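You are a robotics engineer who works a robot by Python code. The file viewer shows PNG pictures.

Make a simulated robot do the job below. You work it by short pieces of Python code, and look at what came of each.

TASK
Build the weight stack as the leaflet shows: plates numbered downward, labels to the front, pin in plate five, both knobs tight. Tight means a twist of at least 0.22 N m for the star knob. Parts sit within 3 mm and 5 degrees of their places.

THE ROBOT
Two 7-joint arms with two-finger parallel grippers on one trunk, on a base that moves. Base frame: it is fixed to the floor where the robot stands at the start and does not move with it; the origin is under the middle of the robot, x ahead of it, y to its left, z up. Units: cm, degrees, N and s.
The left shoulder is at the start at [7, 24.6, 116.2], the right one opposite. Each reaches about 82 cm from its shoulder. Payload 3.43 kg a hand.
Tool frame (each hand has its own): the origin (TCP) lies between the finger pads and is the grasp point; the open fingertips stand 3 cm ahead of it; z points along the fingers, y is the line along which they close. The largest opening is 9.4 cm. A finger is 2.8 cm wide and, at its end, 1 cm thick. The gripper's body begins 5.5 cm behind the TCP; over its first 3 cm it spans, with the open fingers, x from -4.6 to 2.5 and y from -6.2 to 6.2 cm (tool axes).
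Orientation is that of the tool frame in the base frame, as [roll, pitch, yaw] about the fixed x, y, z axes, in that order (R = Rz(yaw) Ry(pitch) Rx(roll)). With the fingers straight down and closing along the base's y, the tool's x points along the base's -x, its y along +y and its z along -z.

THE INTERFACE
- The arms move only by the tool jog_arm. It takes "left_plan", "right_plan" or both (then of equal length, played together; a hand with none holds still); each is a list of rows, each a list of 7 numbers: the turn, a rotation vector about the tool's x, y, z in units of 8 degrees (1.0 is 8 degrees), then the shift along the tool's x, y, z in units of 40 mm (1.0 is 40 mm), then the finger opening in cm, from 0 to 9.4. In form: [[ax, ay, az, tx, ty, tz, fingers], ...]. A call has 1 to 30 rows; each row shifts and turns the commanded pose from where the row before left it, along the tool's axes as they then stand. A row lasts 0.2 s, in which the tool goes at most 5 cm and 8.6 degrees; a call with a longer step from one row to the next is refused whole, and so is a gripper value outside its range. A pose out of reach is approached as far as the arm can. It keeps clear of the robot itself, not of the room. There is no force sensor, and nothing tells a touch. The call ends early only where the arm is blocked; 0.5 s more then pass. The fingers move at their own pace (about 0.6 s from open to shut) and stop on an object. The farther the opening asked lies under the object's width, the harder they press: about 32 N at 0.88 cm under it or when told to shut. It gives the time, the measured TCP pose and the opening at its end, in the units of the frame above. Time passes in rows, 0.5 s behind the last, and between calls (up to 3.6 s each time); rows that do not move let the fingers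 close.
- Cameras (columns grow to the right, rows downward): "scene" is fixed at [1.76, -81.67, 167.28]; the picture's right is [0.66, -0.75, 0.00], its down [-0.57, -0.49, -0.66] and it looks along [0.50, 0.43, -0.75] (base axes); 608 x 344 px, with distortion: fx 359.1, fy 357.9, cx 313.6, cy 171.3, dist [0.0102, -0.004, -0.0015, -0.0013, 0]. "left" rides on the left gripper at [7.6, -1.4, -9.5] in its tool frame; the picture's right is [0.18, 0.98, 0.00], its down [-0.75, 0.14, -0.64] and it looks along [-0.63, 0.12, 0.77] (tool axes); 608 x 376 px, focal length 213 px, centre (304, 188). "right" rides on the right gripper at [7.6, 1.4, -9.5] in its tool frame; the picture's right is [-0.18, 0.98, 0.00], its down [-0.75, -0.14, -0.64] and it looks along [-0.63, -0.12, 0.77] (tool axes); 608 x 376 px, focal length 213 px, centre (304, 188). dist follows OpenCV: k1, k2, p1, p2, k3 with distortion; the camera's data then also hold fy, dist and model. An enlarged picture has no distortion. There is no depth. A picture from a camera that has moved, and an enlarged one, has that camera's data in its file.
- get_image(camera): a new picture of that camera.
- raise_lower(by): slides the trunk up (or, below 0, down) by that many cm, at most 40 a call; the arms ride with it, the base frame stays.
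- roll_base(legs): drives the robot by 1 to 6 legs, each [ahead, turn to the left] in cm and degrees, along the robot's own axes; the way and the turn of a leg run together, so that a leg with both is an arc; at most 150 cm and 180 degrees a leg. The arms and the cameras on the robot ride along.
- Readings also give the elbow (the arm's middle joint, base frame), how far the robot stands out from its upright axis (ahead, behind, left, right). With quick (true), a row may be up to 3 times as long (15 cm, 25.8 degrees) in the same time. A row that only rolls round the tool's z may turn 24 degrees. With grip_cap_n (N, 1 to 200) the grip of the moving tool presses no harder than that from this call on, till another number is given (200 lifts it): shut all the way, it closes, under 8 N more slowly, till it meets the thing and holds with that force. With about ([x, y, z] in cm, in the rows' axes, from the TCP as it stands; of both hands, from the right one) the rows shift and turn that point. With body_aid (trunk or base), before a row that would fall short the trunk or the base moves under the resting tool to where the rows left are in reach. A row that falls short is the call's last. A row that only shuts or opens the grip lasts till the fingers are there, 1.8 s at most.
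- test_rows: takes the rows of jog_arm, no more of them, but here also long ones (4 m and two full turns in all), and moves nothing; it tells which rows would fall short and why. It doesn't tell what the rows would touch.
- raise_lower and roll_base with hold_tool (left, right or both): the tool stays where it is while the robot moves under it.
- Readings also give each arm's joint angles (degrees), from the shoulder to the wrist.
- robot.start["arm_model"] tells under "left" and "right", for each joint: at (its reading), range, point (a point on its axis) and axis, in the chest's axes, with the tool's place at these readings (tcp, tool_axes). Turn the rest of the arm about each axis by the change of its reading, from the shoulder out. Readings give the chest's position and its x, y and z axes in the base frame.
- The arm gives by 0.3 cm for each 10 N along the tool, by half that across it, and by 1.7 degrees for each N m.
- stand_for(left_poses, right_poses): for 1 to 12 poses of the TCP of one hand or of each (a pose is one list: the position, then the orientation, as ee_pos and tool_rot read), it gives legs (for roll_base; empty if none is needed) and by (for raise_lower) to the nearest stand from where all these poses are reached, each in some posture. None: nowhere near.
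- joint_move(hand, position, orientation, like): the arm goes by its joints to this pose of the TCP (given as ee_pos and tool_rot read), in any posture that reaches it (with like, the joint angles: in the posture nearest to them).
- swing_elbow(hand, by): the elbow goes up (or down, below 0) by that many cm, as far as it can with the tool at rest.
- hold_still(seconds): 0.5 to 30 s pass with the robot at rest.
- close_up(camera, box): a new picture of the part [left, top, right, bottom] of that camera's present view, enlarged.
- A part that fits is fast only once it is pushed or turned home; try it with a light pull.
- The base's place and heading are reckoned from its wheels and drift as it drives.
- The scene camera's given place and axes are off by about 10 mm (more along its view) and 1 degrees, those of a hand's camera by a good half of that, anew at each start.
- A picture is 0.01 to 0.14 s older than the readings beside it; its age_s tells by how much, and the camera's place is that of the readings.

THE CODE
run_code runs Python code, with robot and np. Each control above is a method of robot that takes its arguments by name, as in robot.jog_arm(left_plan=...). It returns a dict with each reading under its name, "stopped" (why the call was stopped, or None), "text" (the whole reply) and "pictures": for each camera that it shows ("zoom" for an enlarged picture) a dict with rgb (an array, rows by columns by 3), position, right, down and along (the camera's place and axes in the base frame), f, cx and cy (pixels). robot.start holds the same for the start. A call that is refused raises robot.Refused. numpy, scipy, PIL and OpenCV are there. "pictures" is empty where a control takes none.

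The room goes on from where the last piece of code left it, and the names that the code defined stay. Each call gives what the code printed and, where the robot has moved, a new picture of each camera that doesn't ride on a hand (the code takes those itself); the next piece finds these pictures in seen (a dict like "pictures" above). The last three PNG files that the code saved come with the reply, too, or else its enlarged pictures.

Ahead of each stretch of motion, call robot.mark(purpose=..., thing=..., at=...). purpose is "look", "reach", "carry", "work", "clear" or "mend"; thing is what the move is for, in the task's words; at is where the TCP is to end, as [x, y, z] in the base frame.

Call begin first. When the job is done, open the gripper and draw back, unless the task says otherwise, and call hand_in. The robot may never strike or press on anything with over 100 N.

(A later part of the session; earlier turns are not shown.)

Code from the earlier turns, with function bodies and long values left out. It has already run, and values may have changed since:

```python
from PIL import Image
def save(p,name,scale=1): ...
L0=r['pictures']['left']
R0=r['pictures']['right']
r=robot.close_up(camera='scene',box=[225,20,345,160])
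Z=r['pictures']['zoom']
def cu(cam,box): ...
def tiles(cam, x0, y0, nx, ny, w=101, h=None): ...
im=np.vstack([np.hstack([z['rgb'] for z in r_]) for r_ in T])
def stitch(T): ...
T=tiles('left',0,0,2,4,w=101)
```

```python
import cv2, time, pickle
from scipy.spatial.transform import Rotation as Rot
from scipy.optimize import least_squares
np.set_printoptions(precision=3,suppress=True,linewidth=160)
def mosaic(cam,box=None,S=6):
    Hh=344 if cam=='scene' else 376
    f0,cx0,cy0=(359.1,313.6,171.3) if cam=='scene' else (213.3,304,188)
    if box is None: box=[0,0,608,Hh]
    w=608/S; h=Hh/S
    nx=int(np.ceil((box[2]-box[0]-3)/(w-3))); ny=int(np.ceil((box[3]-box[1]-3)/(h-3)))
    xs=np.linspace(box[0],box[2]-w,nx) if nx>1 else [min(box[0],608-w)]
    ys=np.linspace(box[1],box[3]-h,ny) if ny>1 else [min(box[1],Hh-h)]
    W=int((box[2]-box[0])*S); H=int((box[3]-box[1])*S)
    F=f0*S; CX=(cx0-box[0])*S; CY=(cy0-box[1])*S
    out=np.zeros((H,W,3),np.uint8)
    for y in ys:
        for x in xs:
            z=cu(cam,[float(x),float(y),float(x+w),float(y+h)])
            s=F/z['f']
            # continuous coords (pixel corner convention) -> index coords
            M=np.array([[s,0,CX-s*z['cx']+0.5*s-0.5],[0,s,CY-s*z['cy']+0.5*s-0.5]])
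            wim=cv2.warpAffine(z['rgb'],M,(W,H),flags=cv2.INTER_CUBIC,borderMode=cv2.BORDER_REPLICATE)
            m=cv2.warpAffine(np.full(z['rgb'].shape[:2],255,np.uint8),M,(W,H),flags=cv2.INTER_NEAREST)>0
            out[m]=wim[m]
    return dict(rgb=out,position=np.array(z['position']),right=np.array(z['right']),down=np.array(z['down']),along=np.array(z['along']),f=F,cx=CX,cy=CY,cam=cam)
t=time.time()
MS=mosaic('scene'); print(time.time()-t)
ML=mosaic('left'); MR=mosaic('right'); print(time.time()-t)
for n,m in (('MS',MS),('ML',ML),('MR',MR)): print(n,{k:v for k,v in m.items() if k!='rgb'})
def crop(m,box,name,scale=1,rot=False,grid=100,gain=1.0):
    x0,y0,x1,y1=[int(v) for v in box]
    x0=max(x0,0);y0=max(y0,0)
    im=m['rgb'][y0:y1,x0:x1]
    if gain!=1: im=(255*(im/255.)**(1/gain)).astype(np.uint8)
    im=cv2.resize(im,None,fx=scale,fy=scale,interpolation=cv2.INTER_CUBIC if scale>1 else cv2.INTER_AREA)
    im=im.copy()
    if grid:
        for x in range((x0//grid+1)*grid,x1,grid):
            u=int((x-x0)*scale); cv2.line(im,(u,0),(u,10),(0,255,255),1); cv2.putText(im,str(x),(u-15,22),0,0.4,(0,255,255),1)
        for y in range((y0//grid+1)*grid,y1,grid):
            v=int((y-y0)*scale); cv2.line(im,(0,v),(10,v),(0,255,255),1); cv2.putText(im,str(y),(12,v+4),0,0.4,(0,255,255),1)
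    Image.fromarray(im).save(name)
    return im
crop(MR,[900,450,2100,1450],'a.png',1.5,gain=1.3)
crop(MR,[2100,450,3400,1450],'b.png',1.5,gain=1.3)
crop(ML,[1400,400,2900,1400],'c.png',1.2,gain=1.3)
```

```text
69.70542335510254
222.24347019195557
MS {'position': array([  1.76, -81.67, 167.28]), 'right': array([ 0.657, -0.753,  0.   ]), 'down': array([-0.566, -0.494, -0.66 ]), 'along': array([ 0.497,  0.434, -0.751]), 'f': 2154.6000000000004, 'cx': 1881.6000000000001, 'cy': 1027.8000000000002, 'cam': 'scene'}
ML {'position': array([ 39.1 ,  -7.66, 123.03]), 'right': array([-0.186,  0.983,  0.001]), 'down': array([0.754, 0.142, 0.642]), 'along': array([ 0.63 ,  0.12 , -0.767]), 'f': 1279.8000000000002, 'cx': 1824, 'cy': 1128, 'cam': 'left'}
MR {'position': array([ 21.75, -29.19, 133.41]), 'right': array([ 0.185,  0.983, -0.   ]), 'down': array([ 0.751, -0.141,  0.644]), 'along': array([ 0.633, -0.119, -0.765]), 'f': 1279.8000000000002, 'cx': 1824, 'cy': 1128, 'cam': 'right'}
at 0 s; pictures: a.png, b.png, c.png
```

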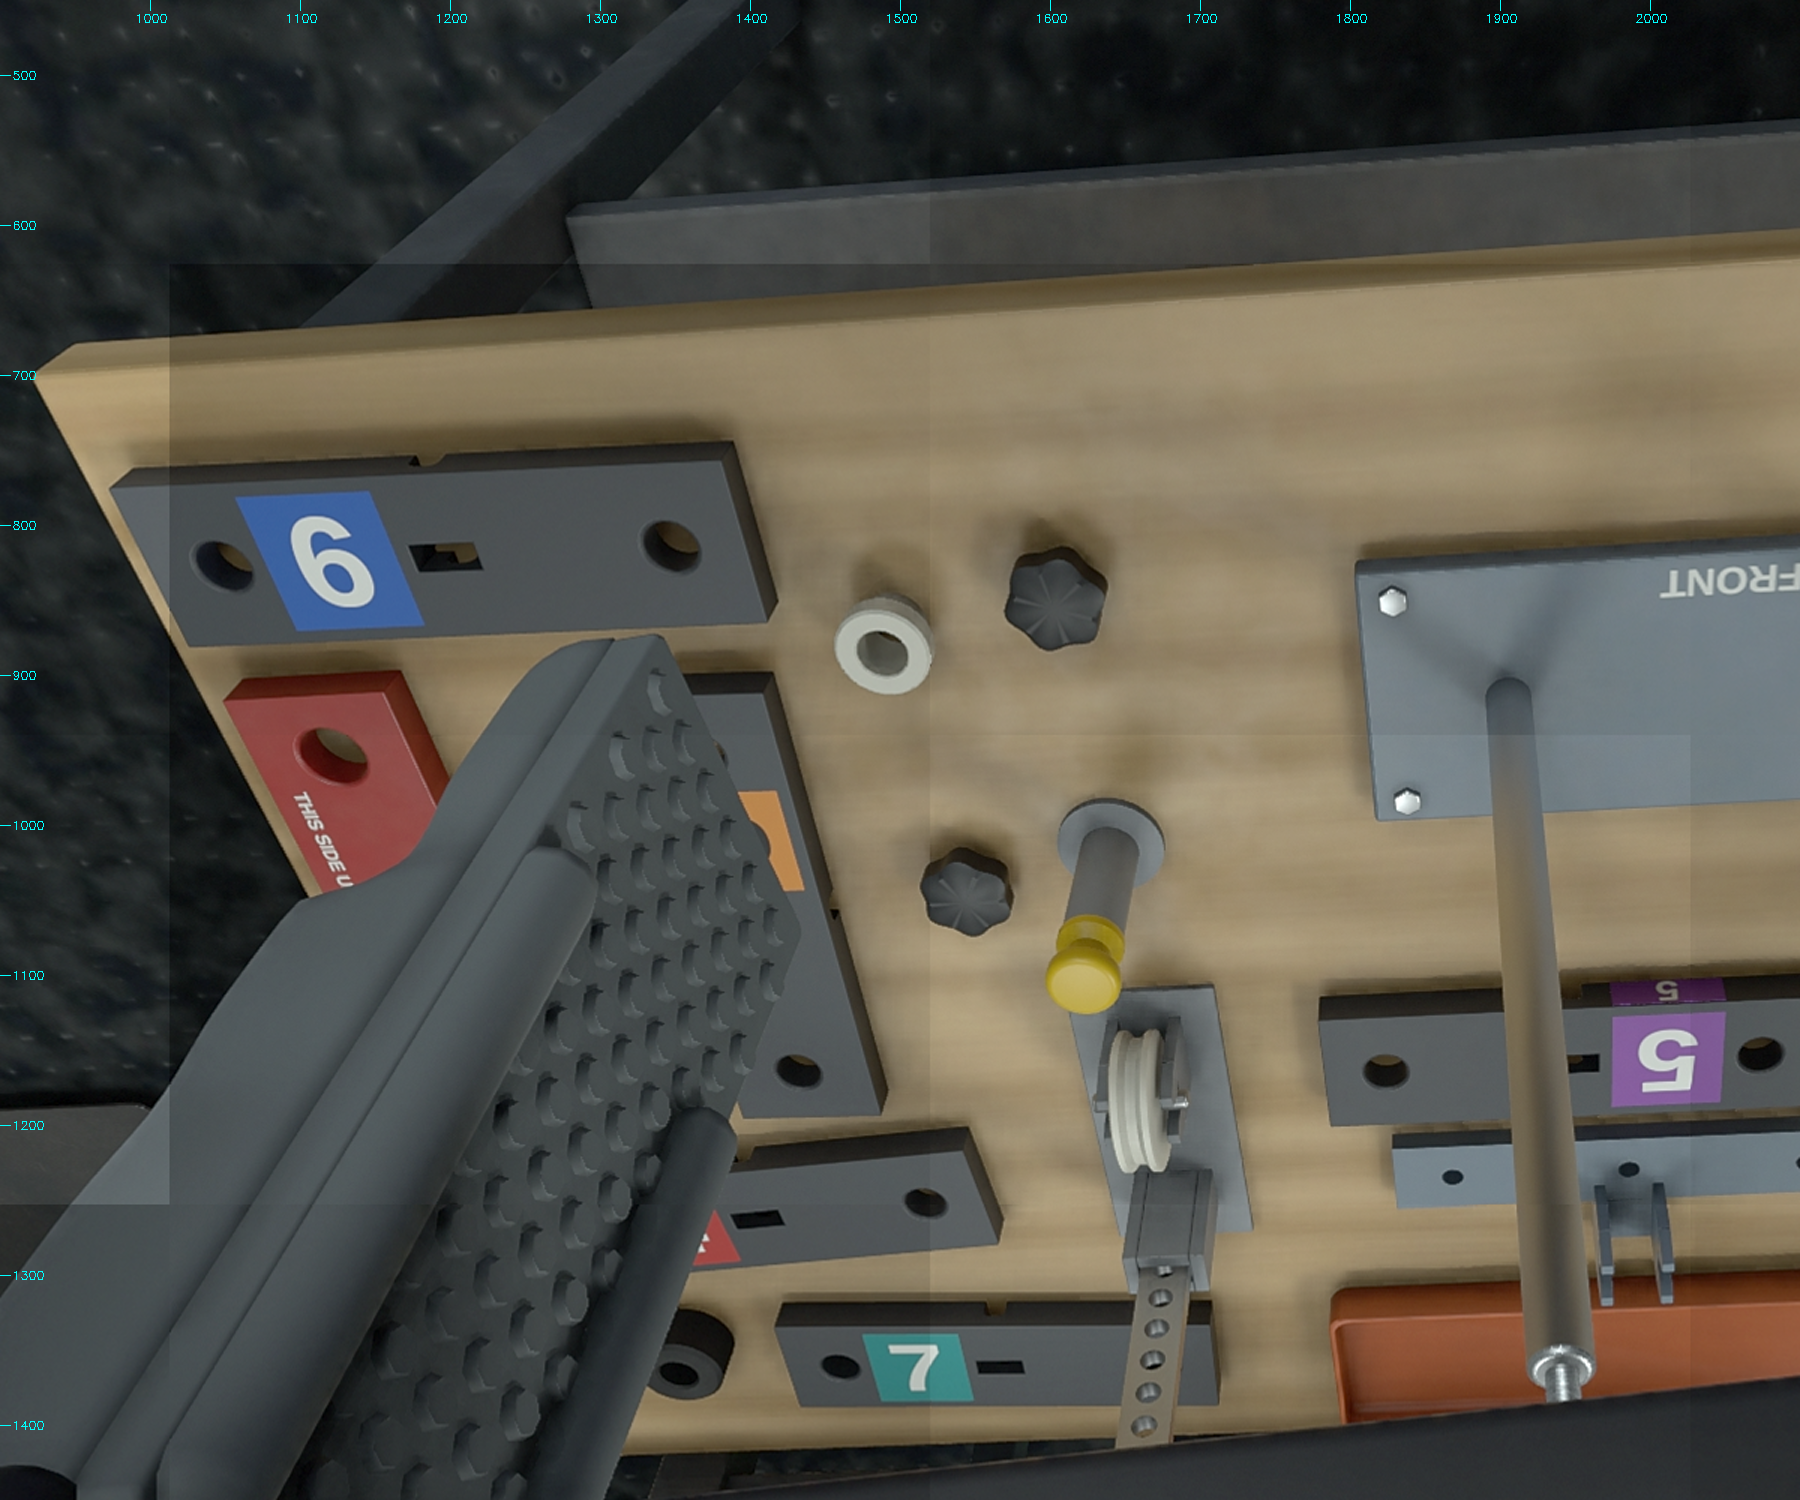

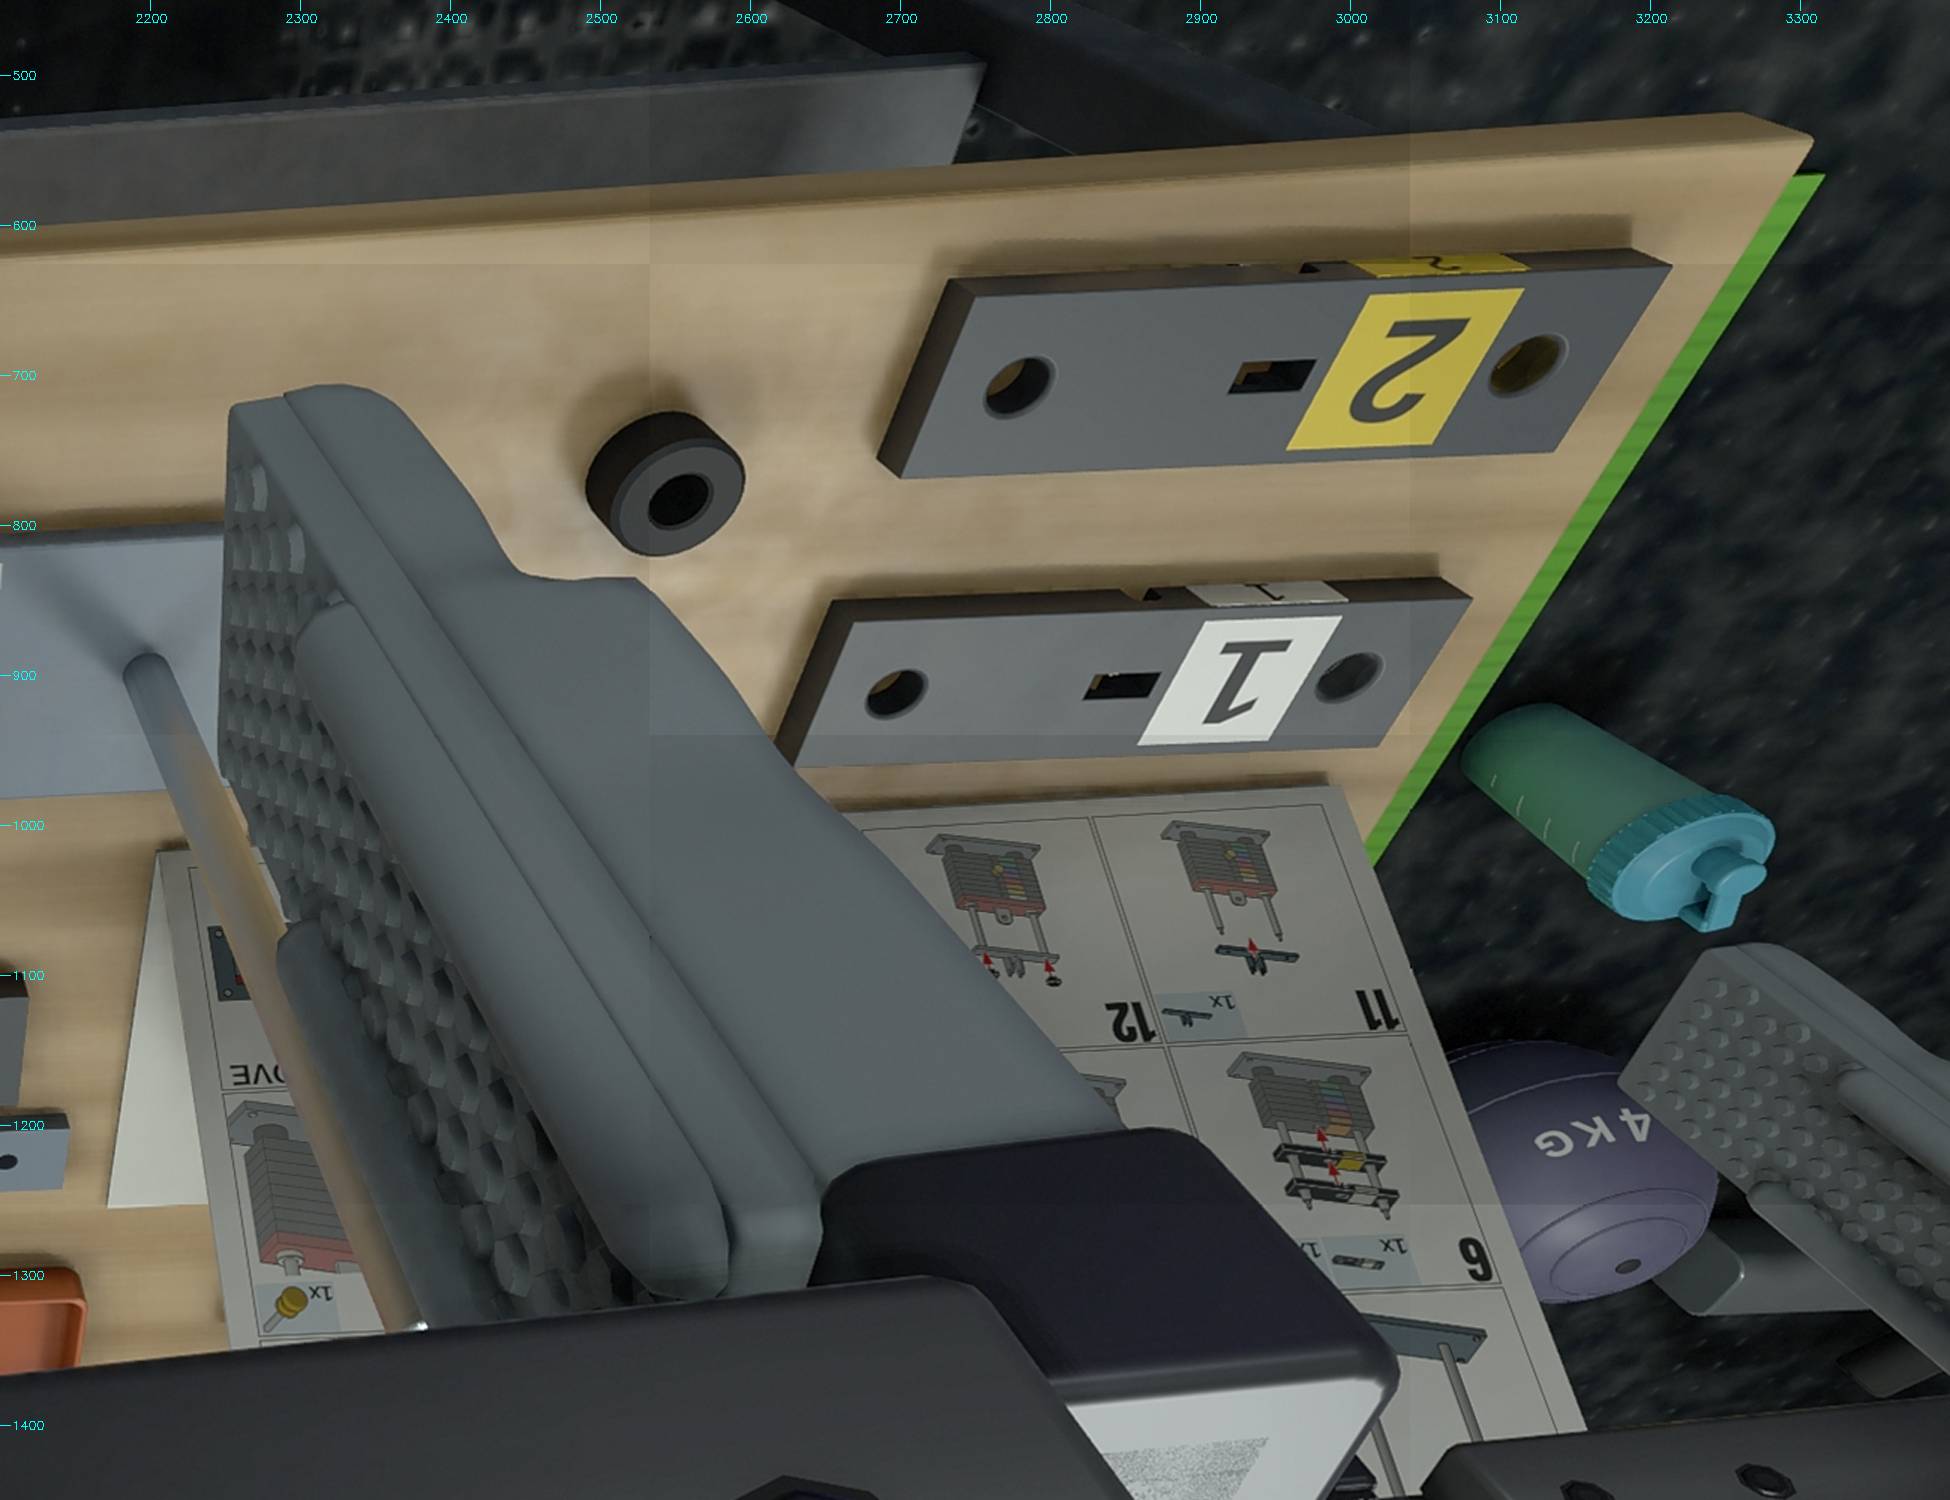

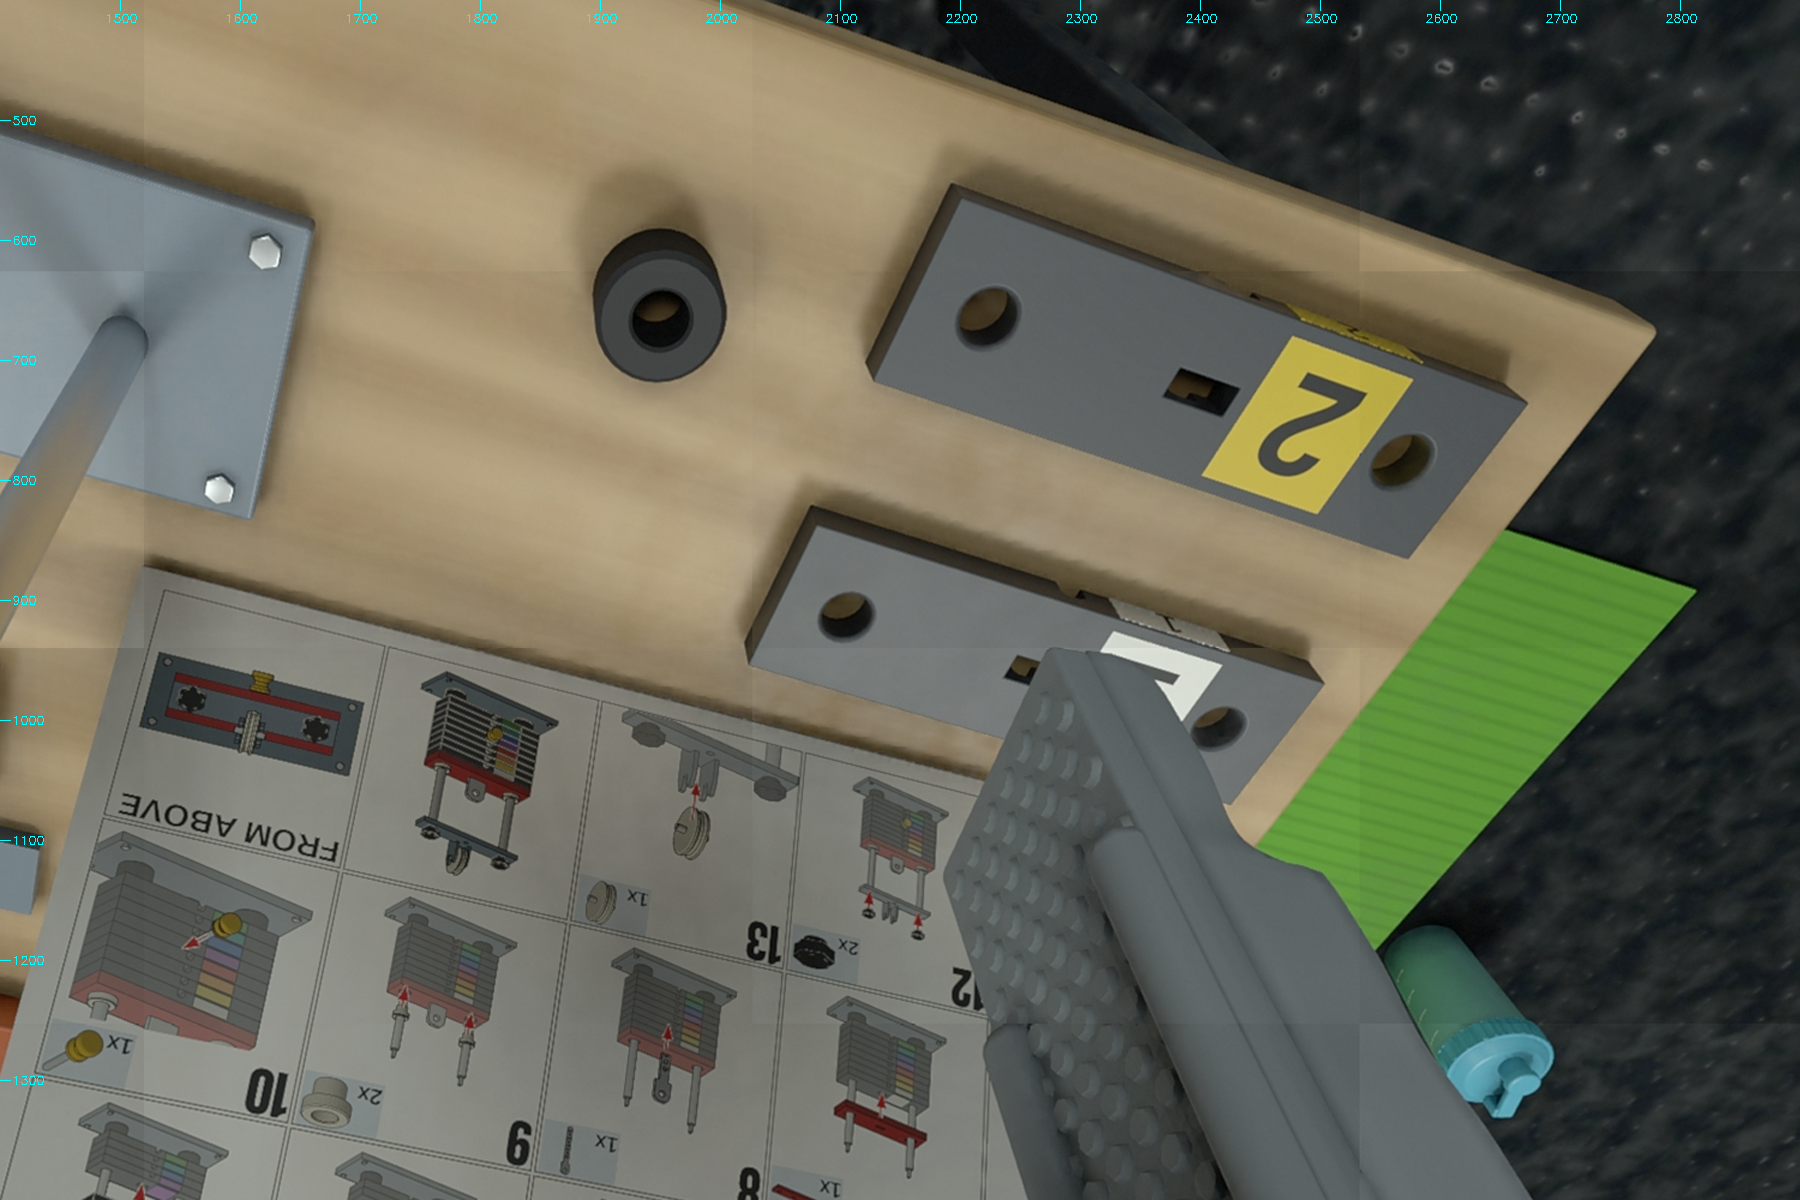

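```python
crop(MS,[1300,450,2300,1350],'a.png',1.8,gain=1.3)
crop(MS,[1950,750,2950,1900],'b.png',1.6,gain=1.3)
crop(ML,[0,0,1400,1400],'c.png',1.3,gain=1.3)
```

```text
at 0 s; pictures: a.png, b.png, c.png
```

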